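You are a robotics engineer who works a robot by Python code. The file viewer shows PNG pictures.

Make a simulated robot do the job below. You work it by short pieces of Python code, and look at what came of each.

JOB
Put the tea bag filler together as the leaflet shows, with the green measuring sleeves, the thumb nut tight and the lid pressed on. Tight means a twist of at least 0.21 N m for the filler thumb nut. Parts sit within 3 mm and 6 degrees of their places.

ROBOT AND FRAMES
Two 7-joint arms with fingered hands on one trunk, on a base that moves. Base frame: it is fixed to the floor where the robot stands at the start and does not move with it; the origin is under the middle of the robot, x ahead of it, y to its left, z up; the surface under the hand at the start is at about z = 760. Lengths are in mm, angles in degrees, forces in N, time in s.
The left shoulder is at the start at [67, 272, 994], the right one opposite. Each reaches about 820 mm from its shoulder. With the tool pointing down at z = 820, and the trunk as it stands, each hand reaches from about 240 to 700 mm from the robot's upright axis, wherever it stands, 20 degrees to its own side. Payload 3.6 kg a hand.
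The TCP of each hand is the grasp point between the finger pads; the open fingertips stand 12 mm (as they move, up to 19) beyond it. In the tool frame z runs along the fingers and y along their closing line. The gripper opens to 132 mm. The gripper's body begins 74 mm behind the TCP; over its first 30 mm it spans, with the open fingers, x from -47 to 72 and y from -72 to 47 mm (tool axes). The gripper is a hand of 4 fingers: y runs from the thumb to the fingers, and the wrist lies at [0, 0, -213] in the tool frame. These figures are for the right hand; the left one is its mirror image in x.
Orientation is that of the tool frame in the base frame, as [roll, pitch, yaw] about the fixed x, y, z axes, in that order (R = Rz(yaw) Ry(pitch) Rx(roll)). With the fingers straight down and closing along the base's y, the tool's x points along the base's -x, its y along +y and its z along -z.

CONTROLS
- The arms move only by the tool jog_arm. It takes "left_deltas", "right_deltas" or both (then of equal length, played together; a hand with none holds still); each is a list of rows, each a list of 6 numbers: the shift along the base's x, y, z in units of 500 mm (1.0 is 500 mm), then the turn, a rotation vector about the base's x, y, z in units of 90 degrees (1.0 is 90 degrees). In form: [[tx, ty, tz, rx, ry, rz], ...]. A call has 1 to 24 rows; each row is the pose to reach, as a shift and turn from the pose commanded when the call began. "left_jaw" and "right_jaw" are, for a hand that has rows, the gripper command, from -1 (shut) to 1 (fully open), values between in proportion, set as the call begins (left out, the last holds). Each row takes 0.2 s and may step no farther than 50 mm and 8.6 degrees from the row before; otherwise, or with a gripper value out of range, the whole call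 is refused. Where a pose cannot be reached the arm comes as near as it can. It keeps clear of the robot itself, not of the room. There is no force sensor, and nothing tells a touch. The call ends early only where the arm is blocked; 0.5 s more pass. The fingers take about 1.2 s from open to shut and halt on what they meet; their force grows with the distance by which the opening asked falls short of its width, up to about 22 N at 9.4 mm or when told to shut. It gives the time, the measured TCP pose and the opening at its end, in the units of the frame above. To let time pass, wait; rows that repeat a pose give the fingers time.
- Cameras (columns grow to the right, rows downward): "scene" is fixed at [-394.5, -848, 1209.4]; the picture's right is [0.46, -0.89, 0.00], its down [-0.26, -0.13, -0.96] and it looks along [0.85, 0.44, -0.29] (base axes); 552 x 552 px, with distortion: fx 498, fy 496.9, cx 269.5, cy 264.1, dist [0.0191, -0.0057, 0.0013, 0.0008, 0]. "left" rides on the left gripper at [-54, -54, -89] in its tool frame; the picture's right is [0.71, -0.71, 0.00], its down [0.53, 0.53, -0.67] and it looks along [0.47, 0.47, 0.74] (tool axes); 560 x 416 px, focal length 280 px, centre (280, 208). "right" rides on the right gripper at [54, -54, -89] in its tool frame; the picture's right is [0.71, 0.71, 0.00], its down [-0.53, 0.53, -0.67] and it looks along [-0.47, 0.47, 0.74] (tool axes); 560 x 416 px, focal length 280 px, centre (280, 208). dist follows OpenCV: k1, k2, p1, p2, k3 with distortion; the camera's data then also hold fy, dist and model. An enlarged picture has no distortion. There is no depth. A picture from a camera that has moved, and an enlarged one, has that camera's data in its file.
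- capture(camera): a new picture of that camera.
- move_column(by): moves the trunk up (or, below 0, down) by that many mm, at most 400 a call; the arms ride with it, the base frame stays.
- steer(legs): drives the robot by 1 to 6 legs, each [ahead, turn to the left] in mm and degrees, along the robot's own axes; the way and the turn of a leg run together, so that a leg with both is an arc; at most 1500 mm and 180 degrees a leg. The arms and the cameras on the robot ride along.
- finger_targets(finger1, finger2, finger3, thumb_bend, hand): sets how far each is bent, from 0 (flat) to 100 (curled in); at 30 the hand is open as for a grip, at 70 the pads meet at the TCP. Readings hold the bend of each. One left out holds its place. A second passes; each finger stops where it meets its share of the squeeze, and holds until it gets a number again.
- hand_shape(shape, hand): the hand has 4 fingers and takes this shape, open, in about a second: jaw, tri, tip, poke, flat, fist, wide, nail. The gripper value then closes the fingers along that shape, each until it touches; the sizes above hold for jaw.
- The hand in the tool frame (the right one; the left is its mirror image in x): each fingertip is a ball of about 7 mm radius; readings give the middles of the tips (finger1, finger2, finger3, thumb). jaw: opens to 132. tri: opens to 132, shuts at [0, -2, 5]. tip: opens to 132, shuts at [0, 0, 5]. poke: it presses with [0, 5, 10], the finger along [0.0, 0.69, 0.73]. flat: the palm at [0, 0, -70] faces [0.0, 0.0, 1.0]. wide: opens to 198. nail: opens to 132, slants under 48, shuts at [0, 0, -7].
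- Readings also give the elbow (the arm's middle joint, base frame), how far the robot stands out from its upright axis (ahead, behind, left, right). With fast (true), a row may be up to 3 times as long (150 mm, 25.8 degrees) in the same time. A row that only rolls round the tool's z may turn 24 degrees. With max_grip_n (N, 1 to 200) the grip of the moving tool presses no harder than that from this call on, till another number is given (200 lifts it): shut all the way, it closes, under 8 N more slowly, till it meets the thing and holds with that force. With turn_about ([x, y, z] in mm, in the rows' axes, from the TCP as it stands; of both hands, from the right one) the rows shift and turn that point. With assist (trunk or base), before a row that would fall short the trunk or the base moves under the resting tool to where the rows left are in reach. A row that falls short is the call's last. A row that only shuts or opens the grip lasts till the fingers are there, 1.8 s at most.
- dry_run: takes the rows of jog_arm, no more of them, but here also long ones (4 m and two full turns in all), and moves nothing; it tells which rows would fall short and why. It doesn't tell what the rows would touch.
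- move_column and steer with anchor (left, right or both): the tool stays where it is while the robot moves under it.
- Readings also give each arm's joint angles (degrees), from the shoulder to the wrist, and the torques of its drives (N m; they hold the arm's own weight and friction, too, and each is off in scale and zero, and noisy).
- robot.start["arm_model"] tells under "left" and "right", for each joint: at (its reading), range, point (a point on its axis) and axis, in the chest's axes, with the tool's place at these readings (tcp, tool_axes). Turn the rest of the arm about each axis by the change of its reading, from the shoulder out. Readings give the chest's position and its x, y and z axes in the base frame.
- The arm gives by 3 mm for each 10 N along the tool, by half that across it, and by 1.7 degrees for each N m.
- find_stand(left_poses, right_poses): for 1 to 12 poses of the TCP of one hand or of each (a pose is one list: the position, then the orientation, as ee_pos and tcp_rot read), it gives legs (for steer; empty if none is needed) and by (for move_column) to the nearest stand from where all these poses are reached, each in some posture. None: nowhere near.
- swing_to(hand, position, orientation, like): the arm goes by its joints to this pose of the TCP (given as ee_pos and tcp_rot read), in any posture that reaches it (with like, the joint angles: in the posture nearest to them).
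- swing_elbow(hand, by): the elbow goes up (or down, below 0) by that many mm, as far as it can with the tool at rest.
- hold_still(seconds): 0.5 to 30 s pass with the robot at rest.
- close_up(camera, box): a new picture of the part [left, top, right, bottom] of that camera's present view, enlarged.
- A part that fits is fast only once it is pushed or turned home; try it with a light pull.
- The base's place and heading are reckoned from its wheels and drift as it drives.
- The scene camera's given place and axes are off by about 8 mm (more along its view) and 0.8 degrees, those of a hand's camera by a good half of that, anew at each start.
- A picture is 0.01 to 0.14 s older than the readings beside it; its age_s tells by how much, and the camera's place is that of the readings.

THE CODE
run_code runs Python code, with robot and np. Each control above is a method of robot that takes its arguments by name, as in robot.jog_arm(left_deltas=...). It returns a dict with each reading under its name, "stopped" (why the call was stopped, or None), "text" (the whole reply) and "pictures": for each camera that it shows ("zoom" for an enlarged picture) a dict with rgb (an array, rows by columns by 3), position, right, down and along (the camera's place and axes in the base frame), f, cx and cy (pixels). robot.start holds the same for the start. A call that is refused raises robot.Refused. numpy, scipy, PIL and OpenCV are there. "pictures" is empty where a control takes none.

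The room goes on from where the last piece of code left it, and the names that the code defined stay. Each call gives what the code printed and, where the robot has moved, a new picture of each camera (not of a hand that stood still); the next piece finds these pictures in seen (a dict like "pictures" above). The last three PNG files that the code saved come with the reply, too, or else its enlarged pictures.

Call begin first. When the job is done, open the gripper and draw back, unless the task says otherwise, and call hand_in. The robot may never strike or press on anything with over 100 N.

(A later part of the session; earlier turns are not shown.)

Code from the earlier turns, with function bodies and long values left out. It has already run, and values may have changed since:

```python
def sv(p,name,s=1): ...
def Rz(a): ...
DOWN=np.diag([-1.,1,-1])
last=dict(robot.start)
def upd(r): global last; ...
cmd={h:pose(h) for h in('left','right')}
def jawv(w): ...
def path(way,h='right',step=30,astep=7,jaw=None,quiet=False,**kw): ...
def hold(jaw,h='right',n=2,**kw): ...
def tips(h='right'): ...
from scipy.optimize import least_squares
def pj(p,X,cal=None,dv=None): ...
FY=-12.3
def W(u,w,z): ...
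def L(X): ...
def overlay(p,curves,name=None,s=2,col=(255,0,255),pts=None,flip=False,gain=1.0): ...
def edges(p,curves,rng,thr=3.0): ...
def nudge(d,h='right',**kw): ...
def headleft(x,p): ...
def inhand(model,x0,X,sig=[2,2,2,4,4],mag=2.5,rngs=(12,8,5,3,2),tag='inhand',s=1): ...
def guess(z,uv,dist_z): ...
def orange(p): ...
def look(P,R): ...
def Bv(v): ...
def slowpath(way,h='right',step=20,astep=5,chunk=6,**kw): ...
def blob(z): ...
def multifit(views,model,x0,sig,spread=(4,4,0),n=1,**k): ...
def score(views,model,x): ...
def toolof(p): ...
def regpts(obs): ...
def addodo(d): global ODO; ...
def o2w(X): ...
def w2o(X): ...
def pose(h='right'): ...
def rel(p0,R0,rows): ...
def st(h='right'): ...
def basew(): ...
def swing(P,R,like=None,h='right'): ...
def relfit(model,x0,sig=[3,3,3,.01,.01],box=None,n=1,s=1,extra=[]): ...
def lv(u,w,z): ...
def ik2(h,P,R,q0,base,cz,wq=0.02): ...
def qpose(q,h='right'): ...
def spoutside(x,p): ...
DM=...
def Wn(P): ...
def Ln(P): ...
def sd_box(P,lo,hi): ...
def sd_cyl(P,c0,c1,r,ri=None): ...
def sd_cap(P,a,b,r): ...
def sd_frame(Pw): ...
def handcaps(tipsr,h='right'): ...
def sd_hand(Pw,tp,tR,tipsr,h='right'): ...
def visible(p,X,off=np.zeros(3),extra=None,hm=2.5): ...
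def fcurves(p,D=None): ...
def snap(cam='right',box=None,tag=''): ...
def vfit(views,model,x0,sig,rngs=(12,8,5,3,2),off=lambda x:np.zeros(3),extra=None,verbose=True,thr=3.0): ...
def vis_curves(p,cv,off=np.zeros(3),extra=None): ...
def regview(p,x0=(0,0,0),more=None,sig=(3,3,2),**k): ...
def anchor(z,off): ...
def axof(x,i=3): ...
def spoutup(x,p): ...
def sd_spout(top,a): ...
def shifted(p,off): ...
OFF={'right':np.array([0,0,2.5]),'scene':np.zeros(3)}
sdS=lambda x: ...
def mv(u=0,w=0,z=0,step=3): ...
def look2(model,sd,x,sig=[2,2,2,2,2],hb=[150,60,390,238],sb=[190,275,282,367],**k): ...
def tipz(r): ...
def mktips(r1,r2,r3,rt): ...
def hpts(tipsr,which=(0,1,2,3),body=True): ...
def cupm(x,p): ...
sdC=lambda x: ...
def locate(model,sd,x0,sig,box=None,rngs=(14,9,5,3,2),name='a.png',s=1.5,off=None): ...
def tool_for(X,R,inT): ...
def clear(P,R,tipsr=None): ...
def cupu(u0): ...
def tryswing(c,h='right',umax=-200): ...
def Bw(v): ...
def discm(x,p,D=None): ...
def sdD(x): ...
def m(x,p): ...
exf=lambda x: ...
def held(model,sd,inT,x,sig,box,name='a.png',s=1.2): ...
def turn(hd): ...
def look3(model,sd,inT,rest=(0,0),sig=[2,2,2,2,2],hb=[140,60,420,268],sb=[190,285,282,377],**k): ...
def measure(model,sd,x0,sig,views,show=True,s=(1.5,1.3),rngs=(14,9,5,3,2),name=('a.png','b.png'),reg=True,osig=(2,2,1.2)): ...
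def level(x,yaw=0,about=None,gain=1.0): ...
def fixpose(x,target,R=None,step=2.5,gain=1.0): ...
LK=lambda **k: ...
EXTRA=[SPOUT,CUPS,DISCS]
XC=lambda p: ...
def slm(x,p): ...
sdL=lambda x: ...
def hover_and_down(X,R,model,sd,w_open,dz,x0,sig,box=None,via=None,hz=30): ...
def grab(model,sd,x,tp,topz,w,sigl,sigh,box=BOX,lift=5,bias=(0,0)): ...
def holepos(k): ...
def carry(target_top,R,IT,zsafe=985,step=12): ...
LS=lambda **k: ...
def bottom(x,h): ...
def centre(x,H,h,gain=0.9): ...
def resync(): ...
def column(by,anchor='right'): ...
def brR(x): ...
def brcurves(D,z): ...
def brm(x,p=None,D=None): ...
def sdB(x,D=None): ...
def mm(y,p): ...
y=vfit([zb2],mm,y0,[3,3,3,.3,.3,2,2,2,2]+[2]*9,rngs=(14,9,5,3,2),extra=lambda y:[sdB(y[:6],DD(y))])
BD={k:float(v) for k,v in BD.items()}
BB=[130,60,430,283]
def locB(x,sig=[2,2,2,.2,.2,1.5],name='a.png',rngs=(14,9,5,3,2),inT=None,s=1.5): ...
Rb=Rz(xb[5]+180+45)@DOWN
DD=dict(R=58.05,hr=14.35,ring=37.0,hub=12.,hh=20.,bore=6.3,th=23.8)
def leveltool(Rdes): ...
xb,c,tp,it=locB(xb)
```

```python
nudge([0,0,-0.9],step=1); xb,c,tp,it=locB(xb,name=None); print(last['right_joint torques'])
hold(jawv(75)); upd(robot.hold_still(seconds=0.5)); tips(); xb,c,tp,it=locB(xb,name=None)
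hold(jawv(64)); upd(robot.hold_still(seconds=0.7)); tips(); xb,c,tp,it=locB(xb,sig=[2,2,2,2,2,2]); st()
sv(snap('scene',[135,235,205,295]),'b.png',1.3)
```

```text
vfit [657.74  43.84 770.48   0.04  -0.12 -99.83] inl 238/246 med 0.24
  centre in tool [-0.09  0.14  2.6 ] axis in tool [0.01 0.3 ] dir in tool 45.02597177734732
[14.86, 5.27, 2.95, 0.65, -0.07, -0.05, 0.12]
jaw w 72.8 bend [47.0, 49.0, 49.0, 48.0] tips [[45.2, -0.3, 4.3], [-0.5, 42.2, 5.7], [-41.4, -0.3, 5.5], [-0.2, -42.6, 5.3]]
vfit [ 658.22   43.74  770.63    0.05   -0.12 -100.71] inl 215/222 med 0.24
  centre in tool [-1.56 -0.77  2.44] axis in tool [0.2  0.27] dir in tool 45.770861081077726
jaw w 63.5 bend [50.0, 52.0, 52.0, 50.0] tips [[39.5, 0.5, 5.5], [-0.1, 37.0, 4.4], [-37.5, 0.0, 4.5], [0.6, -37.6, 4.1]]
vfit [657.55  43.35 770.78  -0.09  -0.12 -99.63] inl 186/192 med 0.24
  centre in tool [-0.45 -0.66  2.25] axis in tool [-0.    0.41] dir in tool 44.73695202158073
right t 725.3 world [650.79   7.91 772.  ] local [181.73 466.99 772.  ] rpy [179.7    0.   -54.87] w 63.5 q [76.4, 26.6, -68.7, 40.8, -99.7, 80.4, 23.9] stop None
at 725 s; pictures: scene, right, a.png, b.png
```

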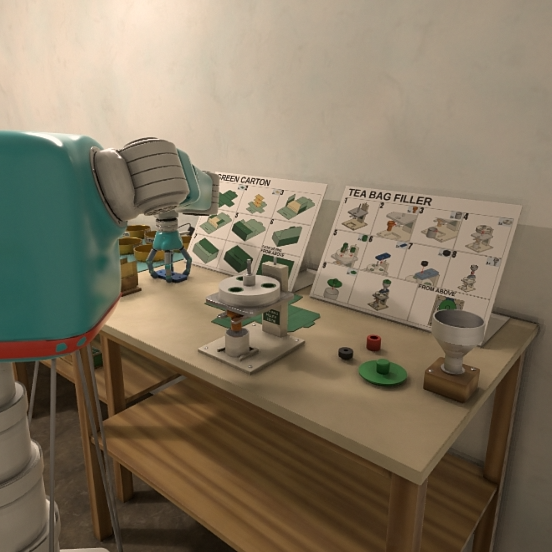

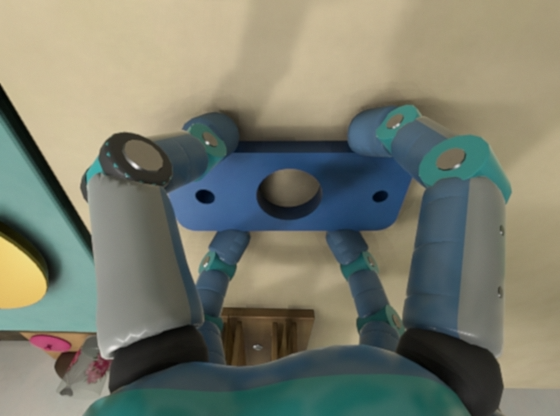

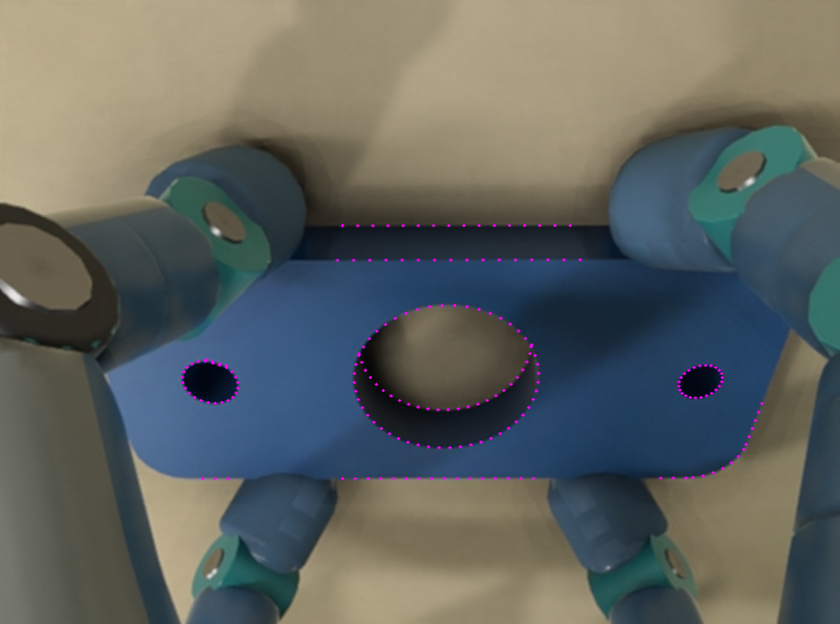

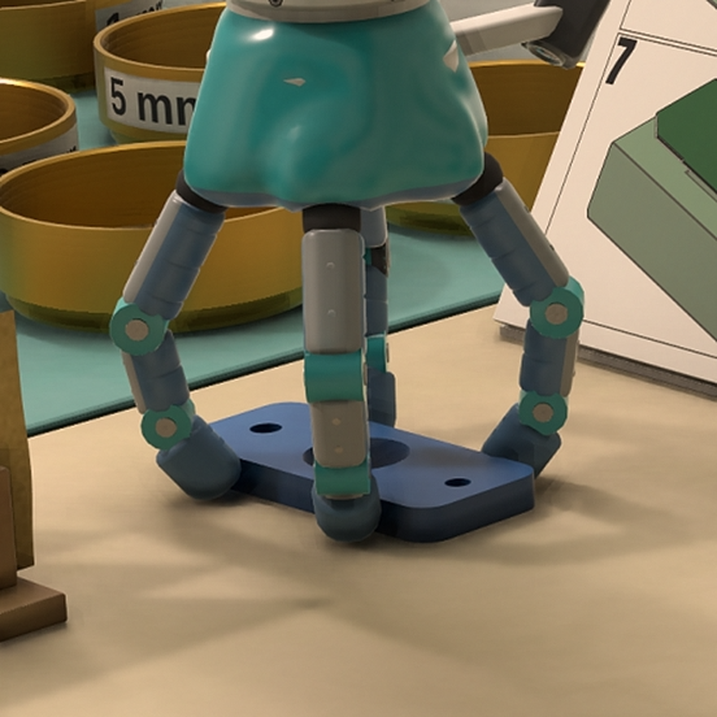

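```python
nudge([0,0,6],step=1.5); upd(robot.hold_still(seconds=1)); tips(); xb,c,tp,it=locB(xb,sig=[2,2,3,2,2,2],inT=it); st()
sv(snap('scene',[135,235,205,295]),'b.png',1.3)
```

```text
jaw w 60.1 bend [51.0, 52.0, 52.0, 52.0] tips [[37.8, 0.2, 4.9], [-0.3, 36.0, 4.7], [-35.9, -0.8, 4.4], [0.3, -36.9, 5.4]]
vfit [ 658.78   45.68  777.17    3.1    -2.95 -100.4 ] inl 50/61 med 0.30
  centre in tool [-2.21  0.87  3.24] axis in tool [ 4.09 -0.63] dir in tool 45.569488842959956
right t 727.6 world [650.89   7.21 780.2 ] local [181.98 466.33 780.2 ] rpy [179.8    0.1  -54.97] w 60.1 q [76.8, 27.2, -68.5, 41.6, -99.4, 81.0, 24.3] stop None
at 728 s; pictures: scene, right, a.png, b.png
```

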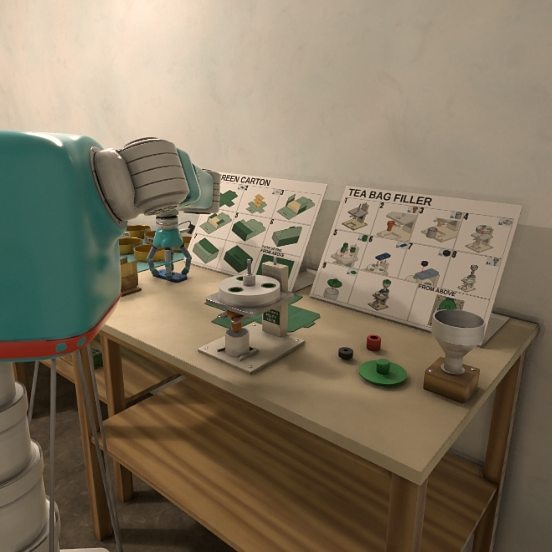

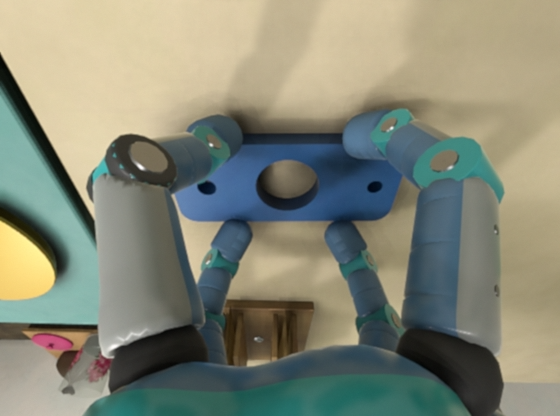

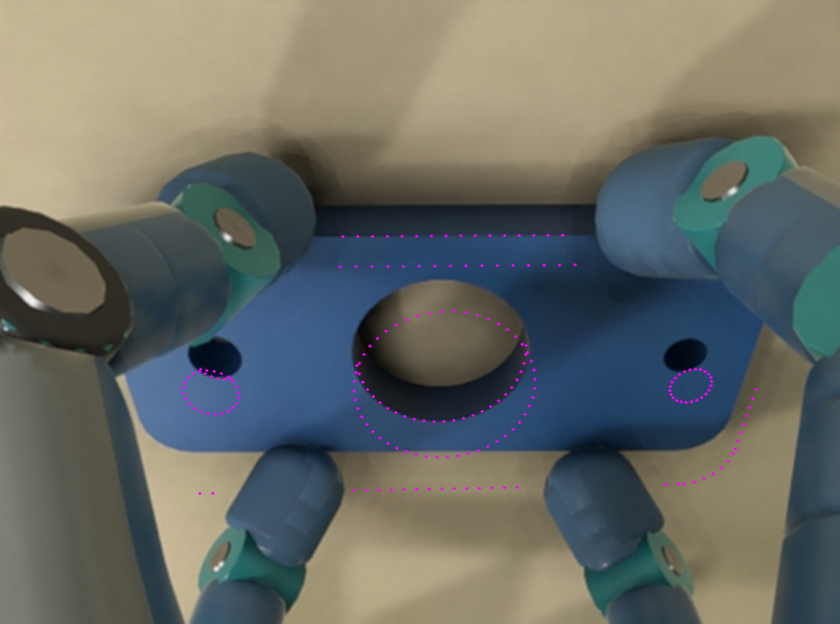

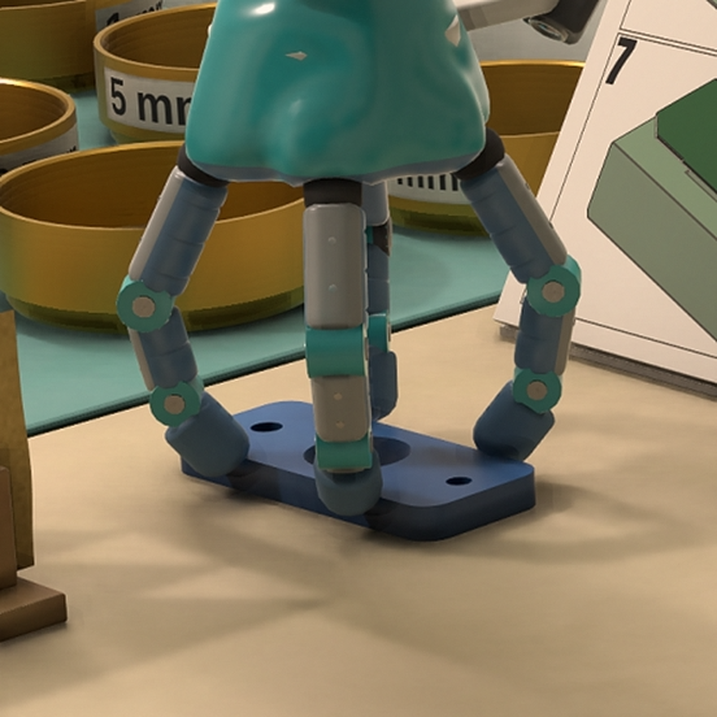

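```python
hold(jawv(84)); nudge([0,0,20],step=5)
xb=np.array([657.6,43.5,770.4,0,0,-99.7]); xb,c,tp,it=locB(xb,name=None,rngs=(20,14,9,5,3,2))
Rb=Rz(xb[5]+180)@DOWN
slowpath([(cmd['right'][0].copy(),Rb)],astep=6,jaw=jawv(118)); leveltool(Rb); tips()
BB=[110,30,450,283]
xb,c,tp,it=locB(xb,rngs=(20,14,9,5,3,2))
```

```text
vfit [658.63  45.26 769.68   0.07  -0.18 -99.3 ] inl 248/255 med 0.25
  centre in tool [-1.03 -1.57 27.33] axis in tool [0.05 0.08] dir in tool 44.40110550530148
right t 732.5 world [651.19   8.51 797.4 ] local [181.99 467.66 797.4 ] rpy [179.9   -0.5  -99.47] w 117.5 q [78.0, 28.5, -67.8, 44.1, -99.6, 83.4, 70.1] stop None
jaw w 117.5 bend [34.0, 35.0, 35.0, 34.0] tips [[65.7, 0.6, 5.9], [0.0, 64.9, 4.8], [-65.1, -0.7, 6.2], [-0.1, -65.8, 5.8]]
vfit [659.43  45.02 768.74   0.3   -0.15 -99.41] inl 320/332 med 0.23
  centre in tool [-2.04 -0.13 28.39] axis in tool [ 0.18 -0.12] dir in tool -0.06986310513432964
at 733 s; pictures: scene, right, a.png
```

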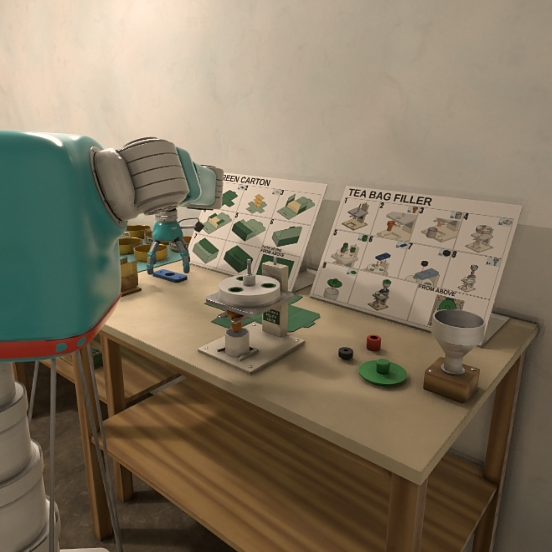

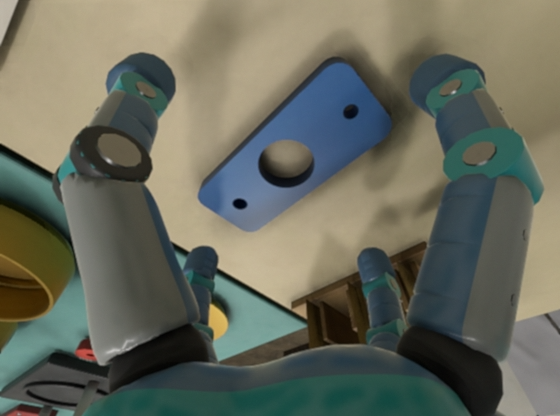

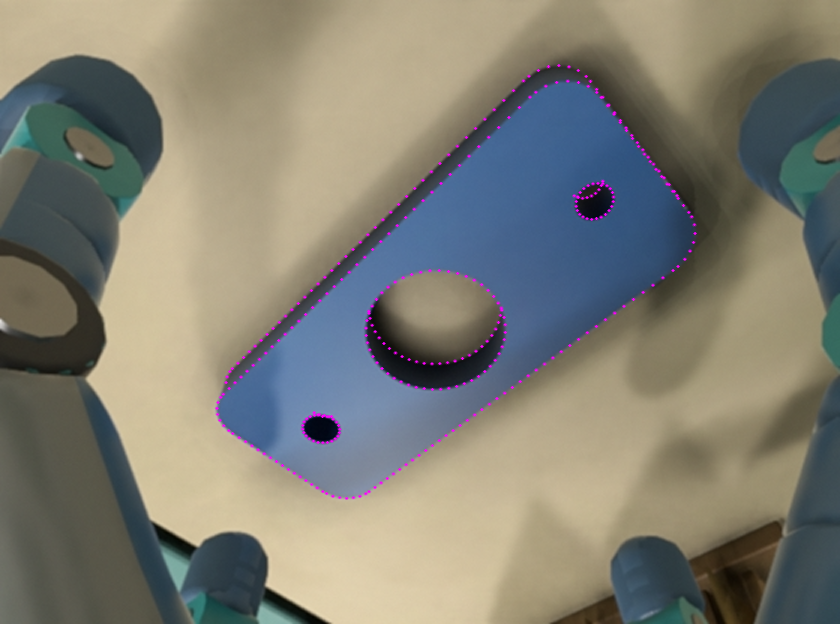

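```python
off=brR(xb)@[-0.2,0,0]
nudge((c+off-tp)*[1,1,0]+[0,0,c[2]-tp[2]+8],step=4); xb,c,tp,it=locB(xb,name=None)
nudge((c+off-tp)*[1,1,0]+[0,0,c[2]-tp[2]+3.2],step=1); xb,c,tp,it=locB(xb,name=None); print(last['right_joint torques'])
hold(jawv(109)); upd(robot.hold_still(seconds=0.5)); tips(); xb,c,tp,it=locB(xb); st()
sv(snap('scene',[135,235,205,295]),'b.png',1.3)
```

```text
vfit [659.25  45.31 768.97   0.14  -0.08 -99.33] inl 326/332 med 0.24
  centre in tool [ 0.12 -0.24  7.23] axis in tool [ 0.19 -0.11] dir in tool 0.42415295022032273
vfit [658.81  44.91 769.32  -0.02  -0.1  -99.32] inl 322/331 med 0.24
  centre in tool [ 0.18 -0.43  3.74] axis in tool [ 0.12 -0.04] dir in tool 0.3919224588249517
[16.19, 5.4, 3.29, 1.09, -0.1, 0.0, 0.12]
jaw w 109.3 bend [37.0, 37.0, 37.0, 37.0] tips [[61.8, -0.5, 4.9], [0.6, 60.7, 5.3], [-60.8, -1.6, 5.0], [-0.4, -61.8, 5.0]]
vfit [658.73  45.6  769.58  -0.    -0.06 -99.34] inl 300/317 med 0.22
  centre in tool [0.39 0.14 3.37] axis in tool [ 0.19 -0.03] dir in tool 0.44139542466652143
right t 738.4 world [652.39  10.91 774.1 ] local [182.65 470.26 774.1 ] rpy [-180.     -0.1   -98.87] w 109.3 q [76.7, 26.0, -68.4, 39.8, -100.1, 80.5, 67.6] stop None
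at 738 s; pictures: scene, right, a.png, b.png
```

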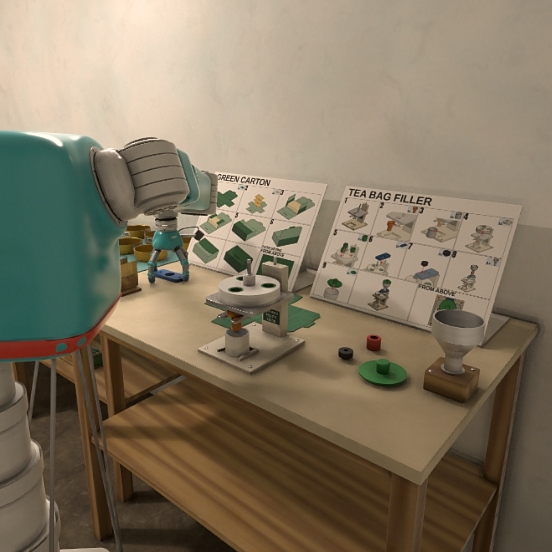

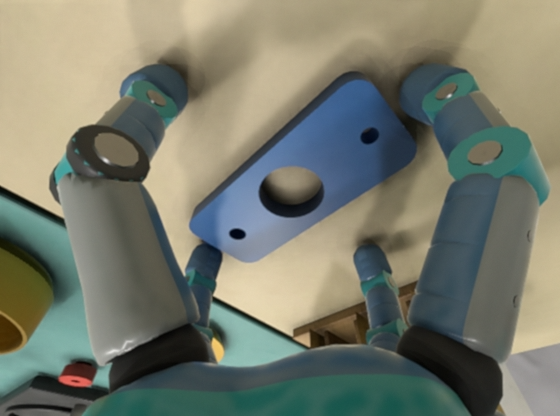

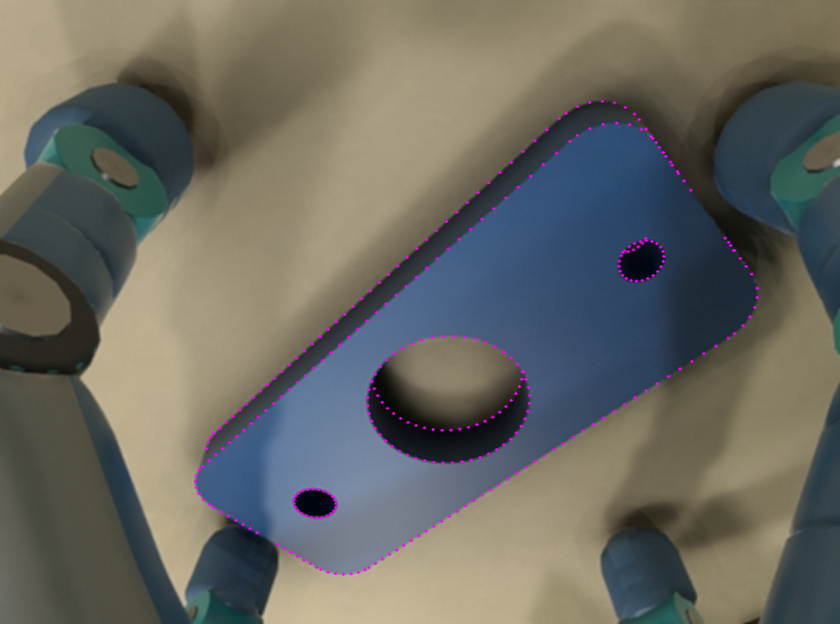

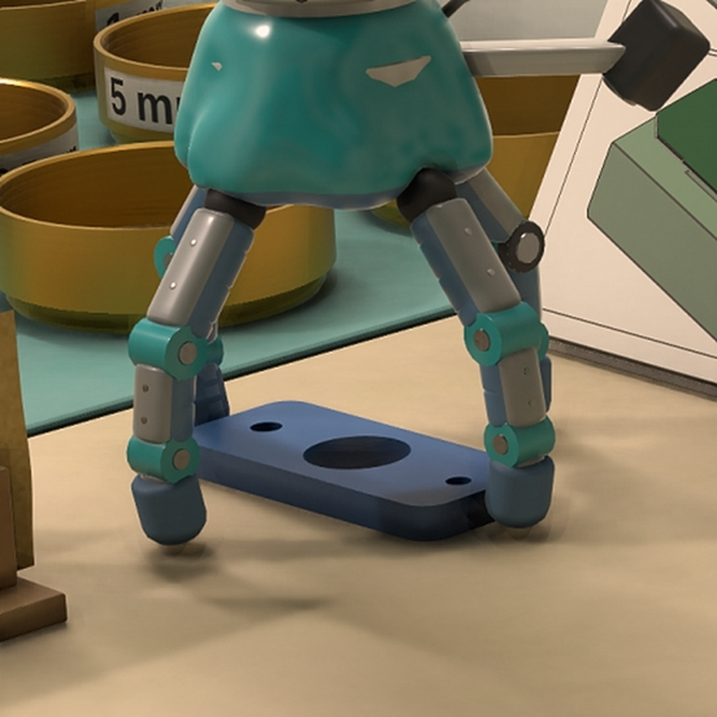

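```python
nudge([0,0,-1.1],step=1); xb,c,tp,it=locB(xb,name=None); print(last['right_joint torques'])
hold(jawv(96)); upd(robot.hold_still(seconds=0.7)); tips(); xb,c,tp,it=locB(xb,name=None,sig=[2,2,2,2,2,2])
nudge([0,0,6],step=1.5); upd(robot.hold_still(seconds=1)); tips(); xb,c,tp,it=locB(xb,sig=[2,2,3,3,3,2],inT=it); st()
sv(snap('scene',[135,235,205,295]),'b.png',1.3)
```

```text
vfit [658.63  45.54 769.6   -0.01  -0.02 -99.3 ] inl 301/320 med 0.23
  centre in tool [ 0.02 -0.01  3.01] axis in tool [ 0.15 -0.03] dir in tool 0.4089218027205043
[15.92, 5.5, 3.32, 0.99, -0.11, -0.03, 0.05]
jaw w 97.7 bend [40.0, 41.0, 40.0, 40.0] tips [[56.8, -0.3, 4.5], [0.1, 55.1, 4.8], [-57.1, -0.1, 5.0], [-0.1, -54.5, 4.6]]
vfit [658.3   45.98 770.21   0.09  -0.05 -99.34] inl 286/290 med 0.02
  centre in tool [-0.07  0.1   2.86] axis in tool [ 0.17 -0.07] dir in tool 0.4220220765585163
jaw w 97.2 bend [40.0, 41.0, 40.0, 40.0] tips [[55.7, 0.6, 5.6], [0.1, 55.1, 4.8], [-56.1, 0.2, 4.8], [-0.1, -54.5, 4.6]]
vfit [659.73  45.7  774.89   0.33  -0.01 -99.22] inl 258/283 med 0.21
  centre in tool [ 0.16 -0.07  3.09] axis in tool [ 0.03 -0.31] dir in tool 0.34279660174642174
right t 743.6 world [650.89  11.51 778.4 ] local [181.06 470.53 778.4 ] rpy [-180.     -0.1   -98.97] w 97.2 q [77.0, 26.4, -68.3, 40.4, -99.9, 80.9, 67.9] stop None
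at 744 s; pictures: scene, right, a.png, b.png
```

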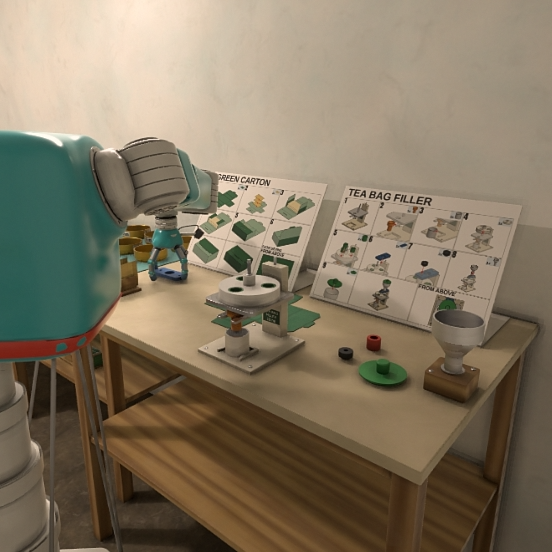

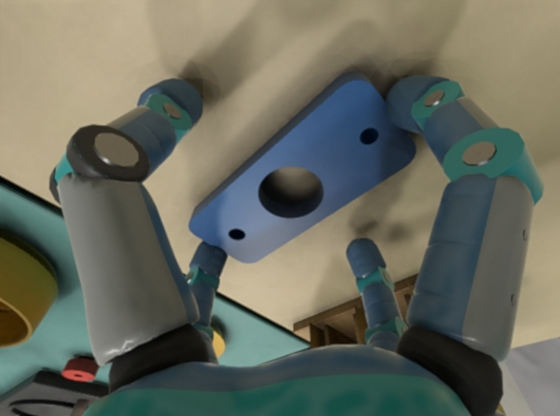

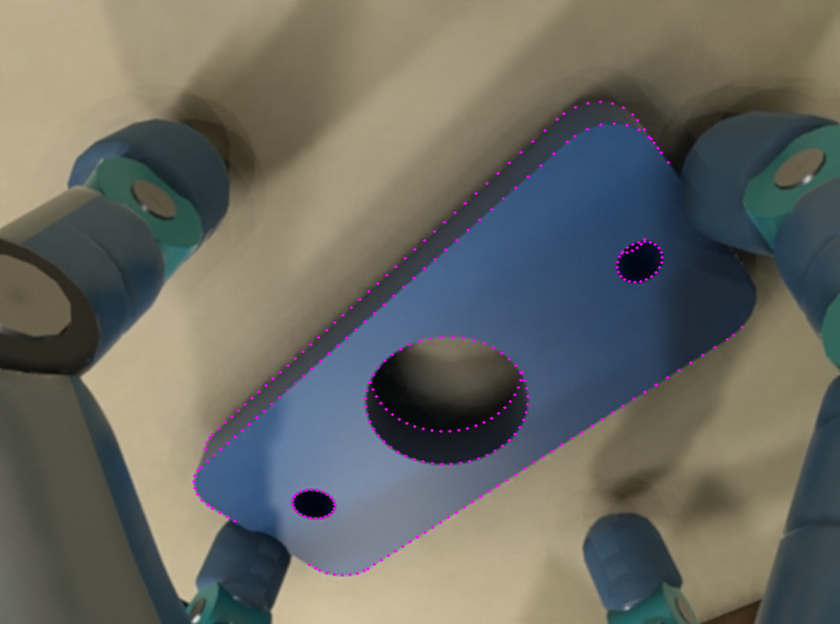

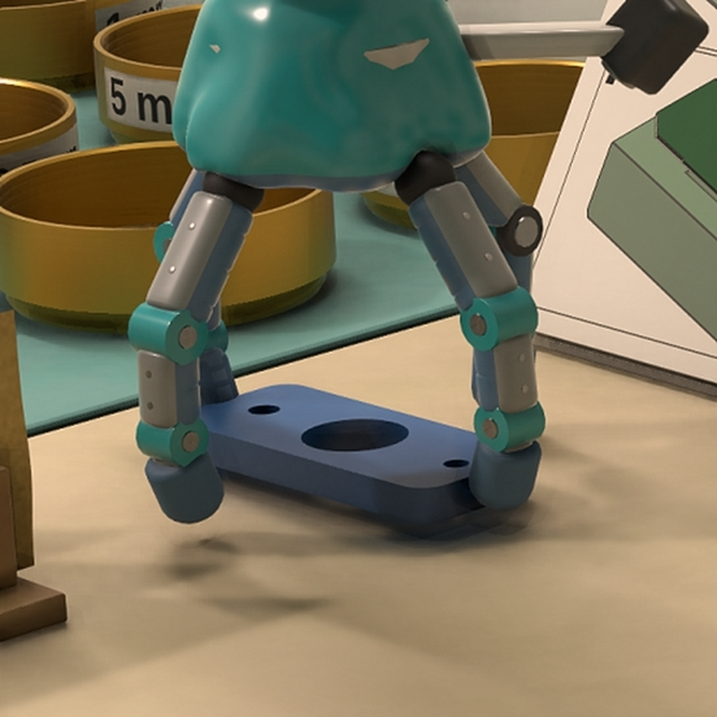

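```python
P0,R=cmd['right'][0].copy(),cmd['right'][1]
for k in range(2):
    path([(P0+[-8,0,4],R),(P0+[0,-8,0],R),(P0+[-4,-3,10],R),(P0,R)],step=30,quiet=True); upd(robot.hold_still(seconds=5)); tips()
    xb,c,tp,it=locB(xb,sig=[2,2,3,3,3,2],inT=it)
```

```text
jaw w 96.7 bend [40.0, 41.0, 40.0, 41.0] tips [[55.7, 0.6, 5.6], [0.1, 55.1, 4.8], [-56.1, 0.2, 4.8], [-0.1, -54.5, 4.6]]
vfit [658.43  45.86 775.61   0.43  -0.06 -99.39] inl 252/277 med 0.21
  centre in tool [ 0.13 -0.04  3.06] axis in tool [ 0.09 -0.42] dir in tool 0.4055223322751747
jaw w 96.3 bend [41.0, 41.0, 41.0, 41.0] tips [[55.0, -0.4, 4.8], [0.1, 55.1, 4.8], [-54.8, 0.1, 5.1], [-0.1, -54.5, 4.6]]
vfit [658.62  45.9  775.82   0.41  -0.06 -99.37] inl 244/268 med 0.20
  centre in tool [ 0.19 -0.05  2.95] axis in tool [ 0.09 -0.4 ] dir in tool 0.38037410823985796
at 756 s; pictures: scene, a.png
```

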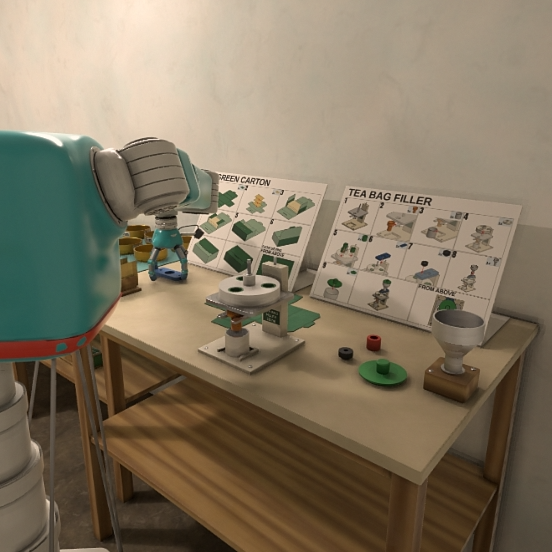

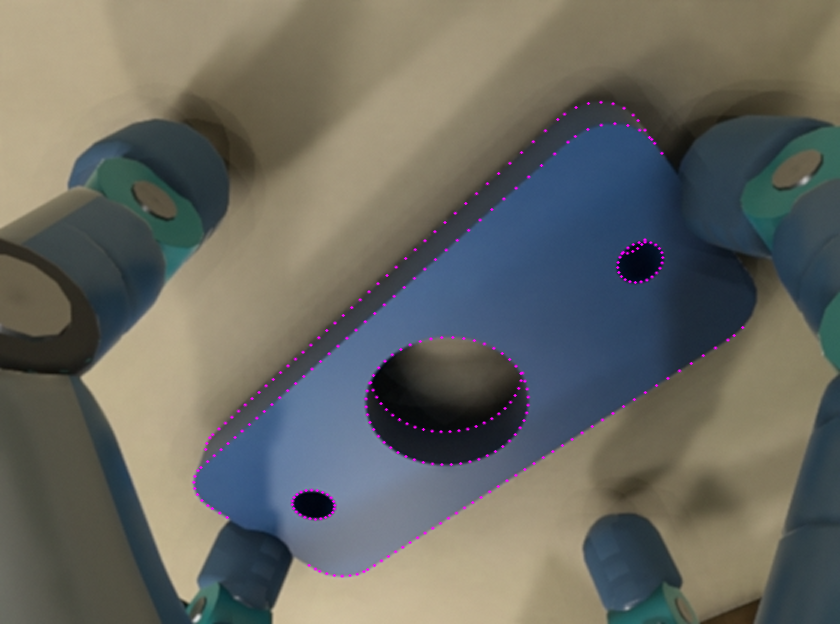

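```python
ims=[snap('right',[350,50,490,154])['rgb']]
for k in range(2):
    path([(P0+[-15,0,8],R),(P0+[0,-15,0],R),(P0+[-4,-3,20],R),(P0,R)],step=40,quiet=True); upd(robot.hold_still(seconds=12)); tips()
    xb,c,tp,it=locB(xb,sig=[2,2,3,3,3,2],inT=it,name=None); ims.append(snap('right',[350,50,490,154])['rgb'])
from PIL import Image
Image.fromarray(np.hstack(ims)).save('a.png')
```

```text
jaw w 96.5 bend [41.0, 41.0, 41.0, 41.0] tips [[55.0, -0.4, 4.8], [0.1, 55.1, 4.8], [-54.8, 0.1, 5.1], [-0.1, -54.5, 4.6]]
vfit [658.57  44.51 774.38   0.68  -0.17 -99.5 ] inl 253/278 med 0.20
  centre in tool [ 0.1  -0.09  2.96] axis in tool [ 0.   -0.38] dir in tool 0.3700393751193341
jaw w 96.5 bend [41.0, 41.0, 41.0, 41.0] tips [[55.0, -0.4, 4.8], [0.1, 55.1, 4.8], [-54.8, 0.1, 5.1], [-0.1, -54.5, 4.6]]
vfit [659.52  46.63 775.04   0.66  -0.06 -99.25] inl 245/257 med 0.16
  centre in tool [ 0.08 -0.06  3.03] axis in tool [ 0.02 -0.44] dir in tool 0.38568989326699554
at 783 s; pictures: scene, a.png
```

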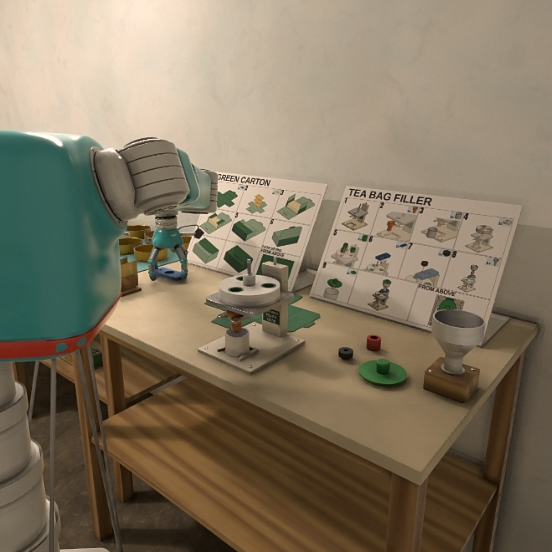

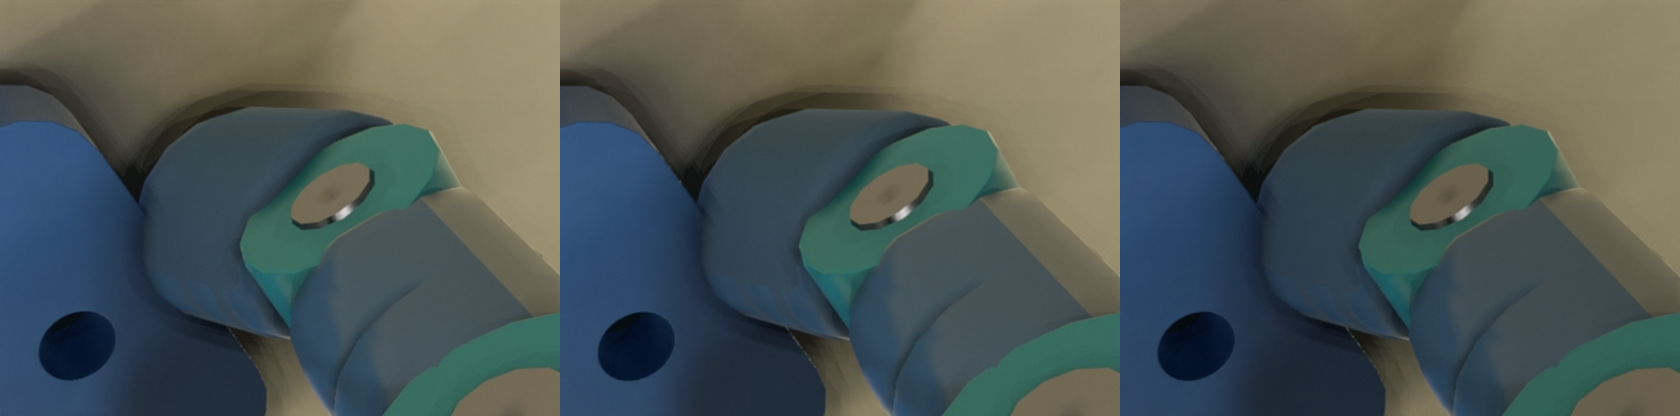

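```python
ITB=it
R=cmd['right'][1]
Rn=Rz(130)@R
ok=slowpath([(P0+[0,0,25],R),(np.array([575,-100,815.]),R)],step=10)
ok=ok and slowpath([(np.array([575,-100,815.]),Rz(65)@R),(np.array([560,-105,825.]),Rn)],step=10,astep=6)
xb,c,tp,it=locB(xb,sig=[2,2,3,3,3,2],inT=ITB)
```

```text
right t 788.4 world [574.36 -99.44 815.  ] local [129.92 345.83 815.  ] rpy [-180.      0.2   -99.07] w 96.5 q [66.0, 55.2, -63.4, 94.5, -100.3, 85.9, 91.3] stop None
right t 794.3 world [ 557.46 -104.65  824.4 ] local [114.52 337.14 824.4 ] rpy [-179.5     0.7    30.93] w 96.5 q [69.5, 58.0, -68.1, 98.6, -96.6, 83.9, -35.9] stop None
vfit [ 528.66 -121.49  821.32    0.38    0.51   30.76] inl 279/292 med 0.25
  centre in tool [ 0.02 -0.01  3.2 ] axis in tool [ 0.11 -0.64] dir in tool 0.3790362394343809
at 794 s; pictures: scene, right, a.png
```

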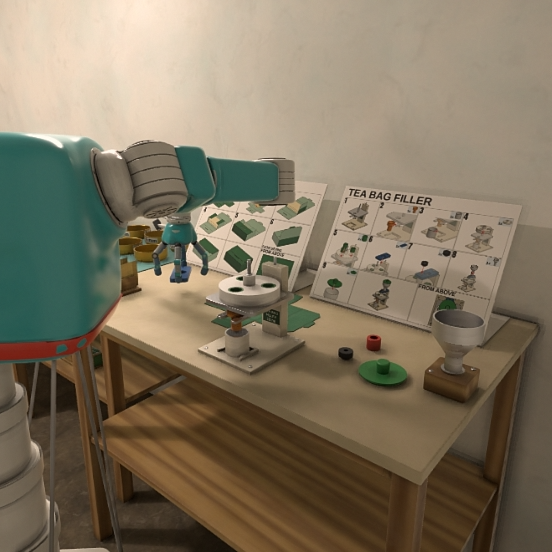

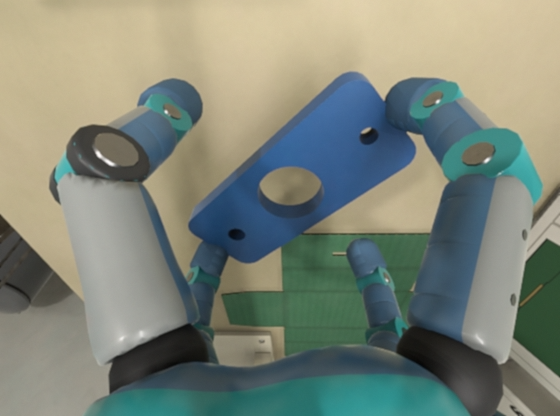

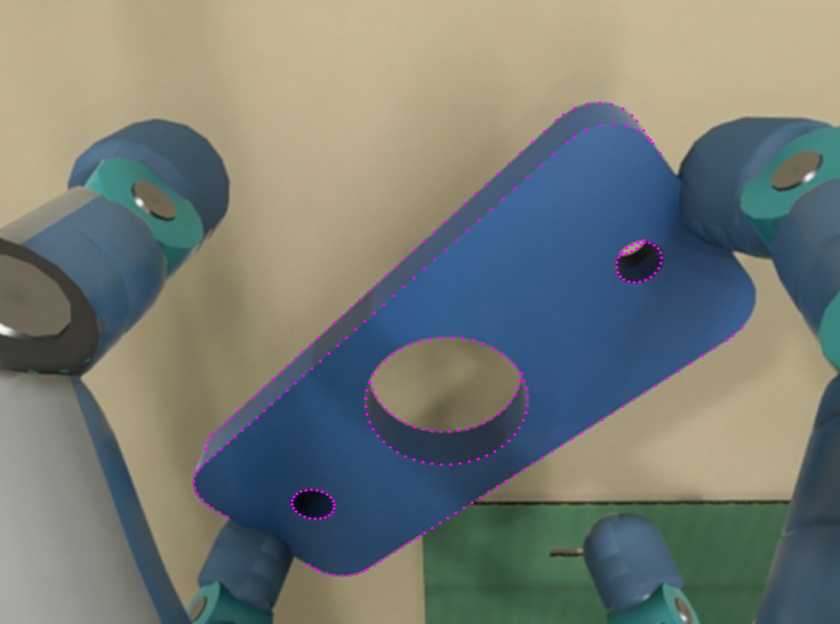

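```python
column(185,anchor=None); st()
xb,c,tp,it=locB(xb,sig=[2,2,3,3,3,2],inT=ITB,name=None)
if abs(it[0][2]-ITB[0][2])<1 and pose()[0][2]>995:
    turn(-12); resync()
    xb,c,tp,it=locB(xb,sig=[2,2,3,3,3,2],inT=ITB)
```

```text
column None [15.6, -128.1, 1284.5]
right t 797.7 world [ 558.46 -103.85 1010.7 ] local [ 115.32  338.13 1010.7 ] rpy [-179.5     0.7    30.83] w 96.5 q [66.4, 56.1, -66.8, 96.7, -97.4, 85.1, -36.9] stop None
vfit [ 527.65 -122.36 1005.85    0.21    0.58   30.6 ] inl 283/288 med 0.24
  centre in tool [ 0.02 -0.04  3.13] axis in tool [-0.02 -0.76] dir in tool 0.3624146864934704
None
(np.float64(-5.028329196281911), np.float64(-127.67741155961714), np.float64(-12.46635332093151))
right t 802.6 world [ 428.39 -492.02 1009.1 ] local [  70.93  -68.84 1009.1 ] rpy [-179.6     0.6   -12.17] w 96.5 q [67.0, 53.0, -67.3, 89.9, -97.0, 85.1, -40.7] stop None
jaw w 96.5 bend [41.0, 41.0, 41.0, 41.0] tips [[55.0, -0.4, 4.8], [0.1, 55.1, 4.8], [-54.8, 0.1, 5.1], [-0.1, -54.5, 4.6]]
vfit [ 396.06 -484.45 1005.31    0.58   -0.24  -12.77] inl 269/286 med 0.25
  centre in tool [0.23 0.02 3.09] axis in tool [ 0.07 -0.27] dir in tool 0.5388623439298964
at 803 s; pictures: scene, right, left, a.png
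```

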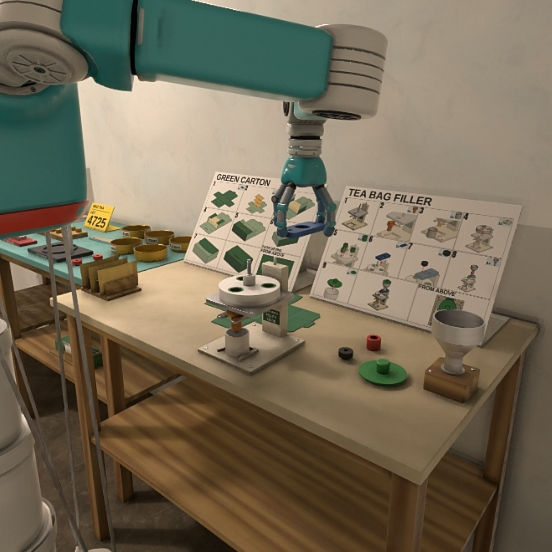

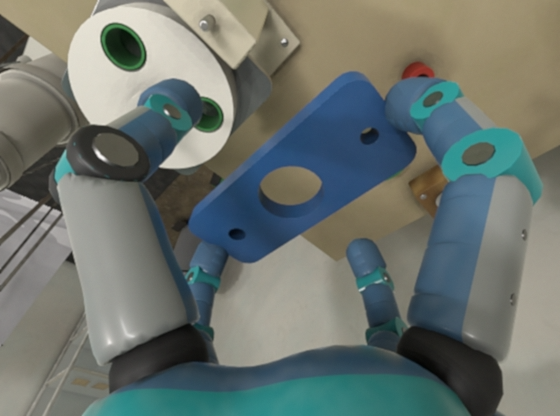

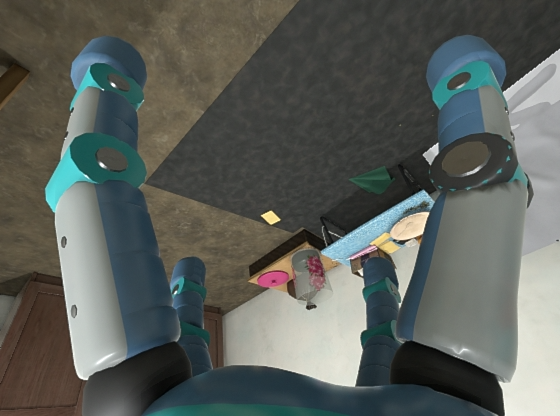

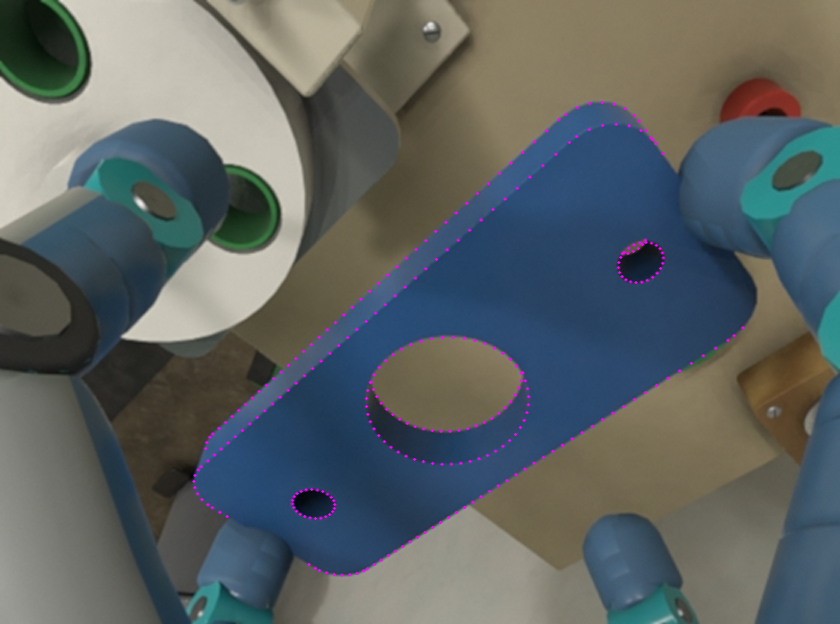

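```python
ITB=it
def poseB(tp,tR,it):
    Rr=tR@it[1]; return np.r_[tp+tR@it[0],Rr[:2,2]/Rr[2,2]*57.3,np.degrees(np.arctan2(Rr[1,0],Rr[0,0]))]
O0=W(0,0,900.)
def measure6(model,sd,x0,sig,views,s=(1.5,1.3),rngs=(14,9,5,3,2),osig=(3,3,1.5,0.3,0.3,0.5),show=True):
    from scipy.spatial.transform import Rotation as Ro
    x0=np.array(x0,float); n=len(x0); o0=OFF['right'].copy()
    vs=[shifted(p,o0 if p['cam']=='right' else OFF['scene']) for p in views]; hand=[p for p in vs if p['cam']=='right']
    for p in vs:
        if p['cam']=='scene' and hand: p['tcpR']=toolof(hand[0])
    T=lambda c,o:(c-O0)@Ro.from_rotvec(np.radians(o[3:6])).as_matrix().T+O0+o[:3]
    def m(y,p):
        if p['cam']=='right': return [T(c,y[n:]) for c in model(y[:n],p)+fcurves(p)+XC(p)]
        return model(y[:n],p)
    xa=vfit(hand,model,x0,sig,rngs=rngs,extra=lambda x:[sd(x)]+EXTRA,verbose=False)
    do=vfit(hand,lambda x,p:[T(c,x) for c in fcurves(p)+XC(p)],np.zeros(6),osig,off=lambda x:x[:3],extra=lambda x:[sd(xa)]+EXTRA,rngs=rngs,verbose=False)
    xa[:3]=(xa[:3]-do[:3]-O0)@Ro.from_rotvec(np.radians(do[3:6])).as_matrix()+O0
    if n>5: xa[5]-=do[5]
    y=np.r_[xa,do]; yp=np.r_[x0,np.zeros(6)]; sg=np.r_[np.array(sig)*2,osig]
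    for it,rng in enumerate((8,5,3,2)):
        if it in(0,2): V=[visible(p,np.vstack(m(y,p)),y[n:n+3] if p['cam']=='right' else np.zeros(3),[sd(y[:n])]+EXTRA) for p in vs]
        E=[edges(p,m(y,p),rng) for p in vs]; E=[(Q,N,w*v) for (Q,N,w),v in zip(E,V)]
        f=lambda y:np.concatenate([((pj(p,np.vstack(m(y,p)))-Q)*N).sum(1)*w for p,(Q,N,w) in zip(vs,E)])
        y=least_squares(lambda y:np.r_[f(y),(y-yp)/sg],y,loss='cauchy',f_scale=max(rng/4,0.6)).x
    r=f(y);w=np.concatenate([e[2] for e in E])>0; x=y[:n]; o=y[n:]
    OFF['right']=o0+o[:3]; tp,tR=toolof(hand[0]); Rc=Ro.from_rotvec(np.radians(o[3:6])).as_matrix(); tp=(tp-o[:3]-O0)@Rc+O0; tR=Rc.T@tR
    print('part local',L(x[:3]),'axis',(Rz(-FY)@axof(x)*57.3)[:2],'rest',x[5:]-FY,'inl %d/%d'%((np.abs(r[w])<1).sum(),w.sum()),'off',OFF['right'],o[3:],'\n   tool local',L(tp),'in tool',tR.T@(x[:3]-tp))
    if show:
        for p,sc,nm in zip(vs,s,('a.png','b.png')):
            cv=m(y,p) if p['cam']=='right' else model(x,p)+fcurves(p)+XC(p)
            overlay(p,vis_curves(p,cv,o[:3] if p['cam']=='right' else np.zeros(3),extra=[sd(x)]+EXTRA),nm,s=sc)
    return x,tp,tR
def LB(sb=[215,228,307,320],hb=[70,0,490,312],**k):
    global ITB
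    z=snap('right',hb); tp,tR=toolof(z); x0=poseB(tp-OFF['right'],tR,ITB)
    x,tp,tR=measure6(brm,sdB,x0,[2,2,2,2,2,1.5],[z,snap('scene',sb)],**k)
    Rr=brR(x); b0=L(x[:3]+Rr@[0,0,-BD['t']]); b1=L(x[:3]+Rr@[BD['dp'],0,-BD['t']])
    print('   post hole bottom',b0,'pin hole bottom',b1-[76.4,0,0],'axis in tool',(tR.T@Rr)[:2,2]*57.3)
    return x,tp,tR
def fixB(x,tp,tR,z,gain=0.9,step=2,uw=(0,0)):
    Rr=brR(x); dR=Rz(FY)@Rr.T
    from scipy.spatial.transform import Rotation as Ro
    dR=Ro.from_rotvec(Ro.from_matrix(dR).as_rotvec()*gain).as_matrix()
    newo=tp+dR@(x[:3]-tp); d=W(uw[0],uw[1],z)-newo; d[:2]*=gain
    P,R=cmd['right']; path([(P+d,dR@R)],step=step,quiet=True)
Rt=Rz(FY)@ITB[1].T; P=W(0,0,964)-Rt@ITB[0]
slowpath([(np.r_[P[:2],1000],Rt),(P,Rt)],step=8)
x,tp,tR=LB(rngs=(20,14,9,5,3,2))
```

```text
right t 807.7 world [ 408.24 -417.73  968.6 ] local [ 35.42  -0.55 968.6 ] rpy [-179.7     0.1   -12.07] w 96.5 q [65.1, 45.8, -70.7, 95.7, -103.1, 82.8, -28.4] stop None
part local [ -0.18  -0.54 962.87] axis [ 0.18 -0.08] rest [-0.19] inl 701/733 off [ 0.3  -0.8   1.56] [-0.57  0.18  0.03] 
   tool local [ 35.74  -0.5  966.2 ] in tool [-35.92  -0.15   3.33]
   post hole bottom [ -0.21  -0.52 953.27] pin hole bottom [ -0.21  -0.78 953.04] axis in tool [ 0.17 -0.74]
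at 808 s; pictures: scene, right, a.png, b.png
```

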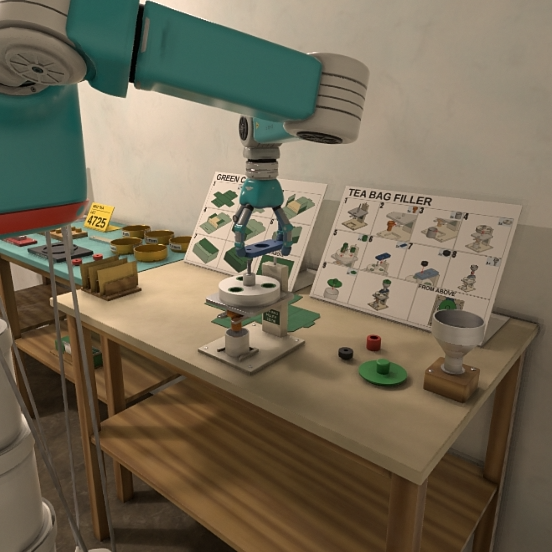

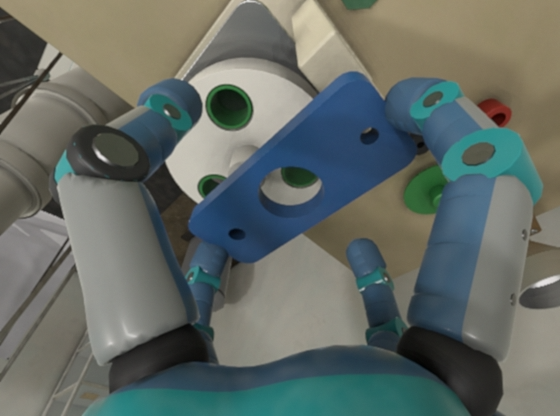

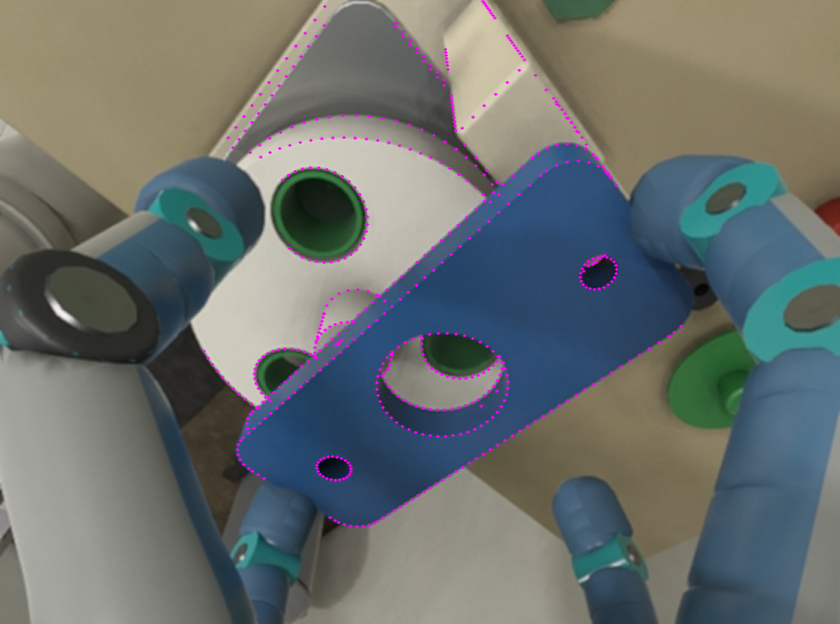

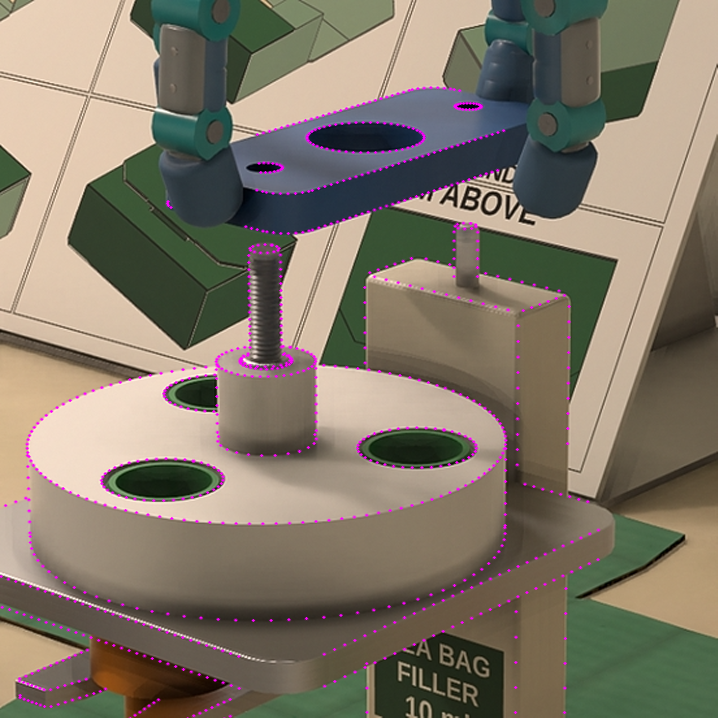

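```python
fixB(x,tp,tR,954.8); x,tp,tR=LB()
```

```text
part local [ -0.28   0.15 954.49] axis [-0.44  0.11] rest [-0.1] inl 665/708 off [-1.56 -1.58  2.48] [-0.55  0.25  0.  ] 
   tool local [ 35.62   0.26 958.21] in tool [-35.93  -0.11   3.37]
   post hole bottom [ -0.21   0.14 944.89] pin hole bottom [ -0.21   0.   945.47] axis in tool [ 0.13 -0.76]
at 809 s; pictures: scene, right, a.png, b.png
```

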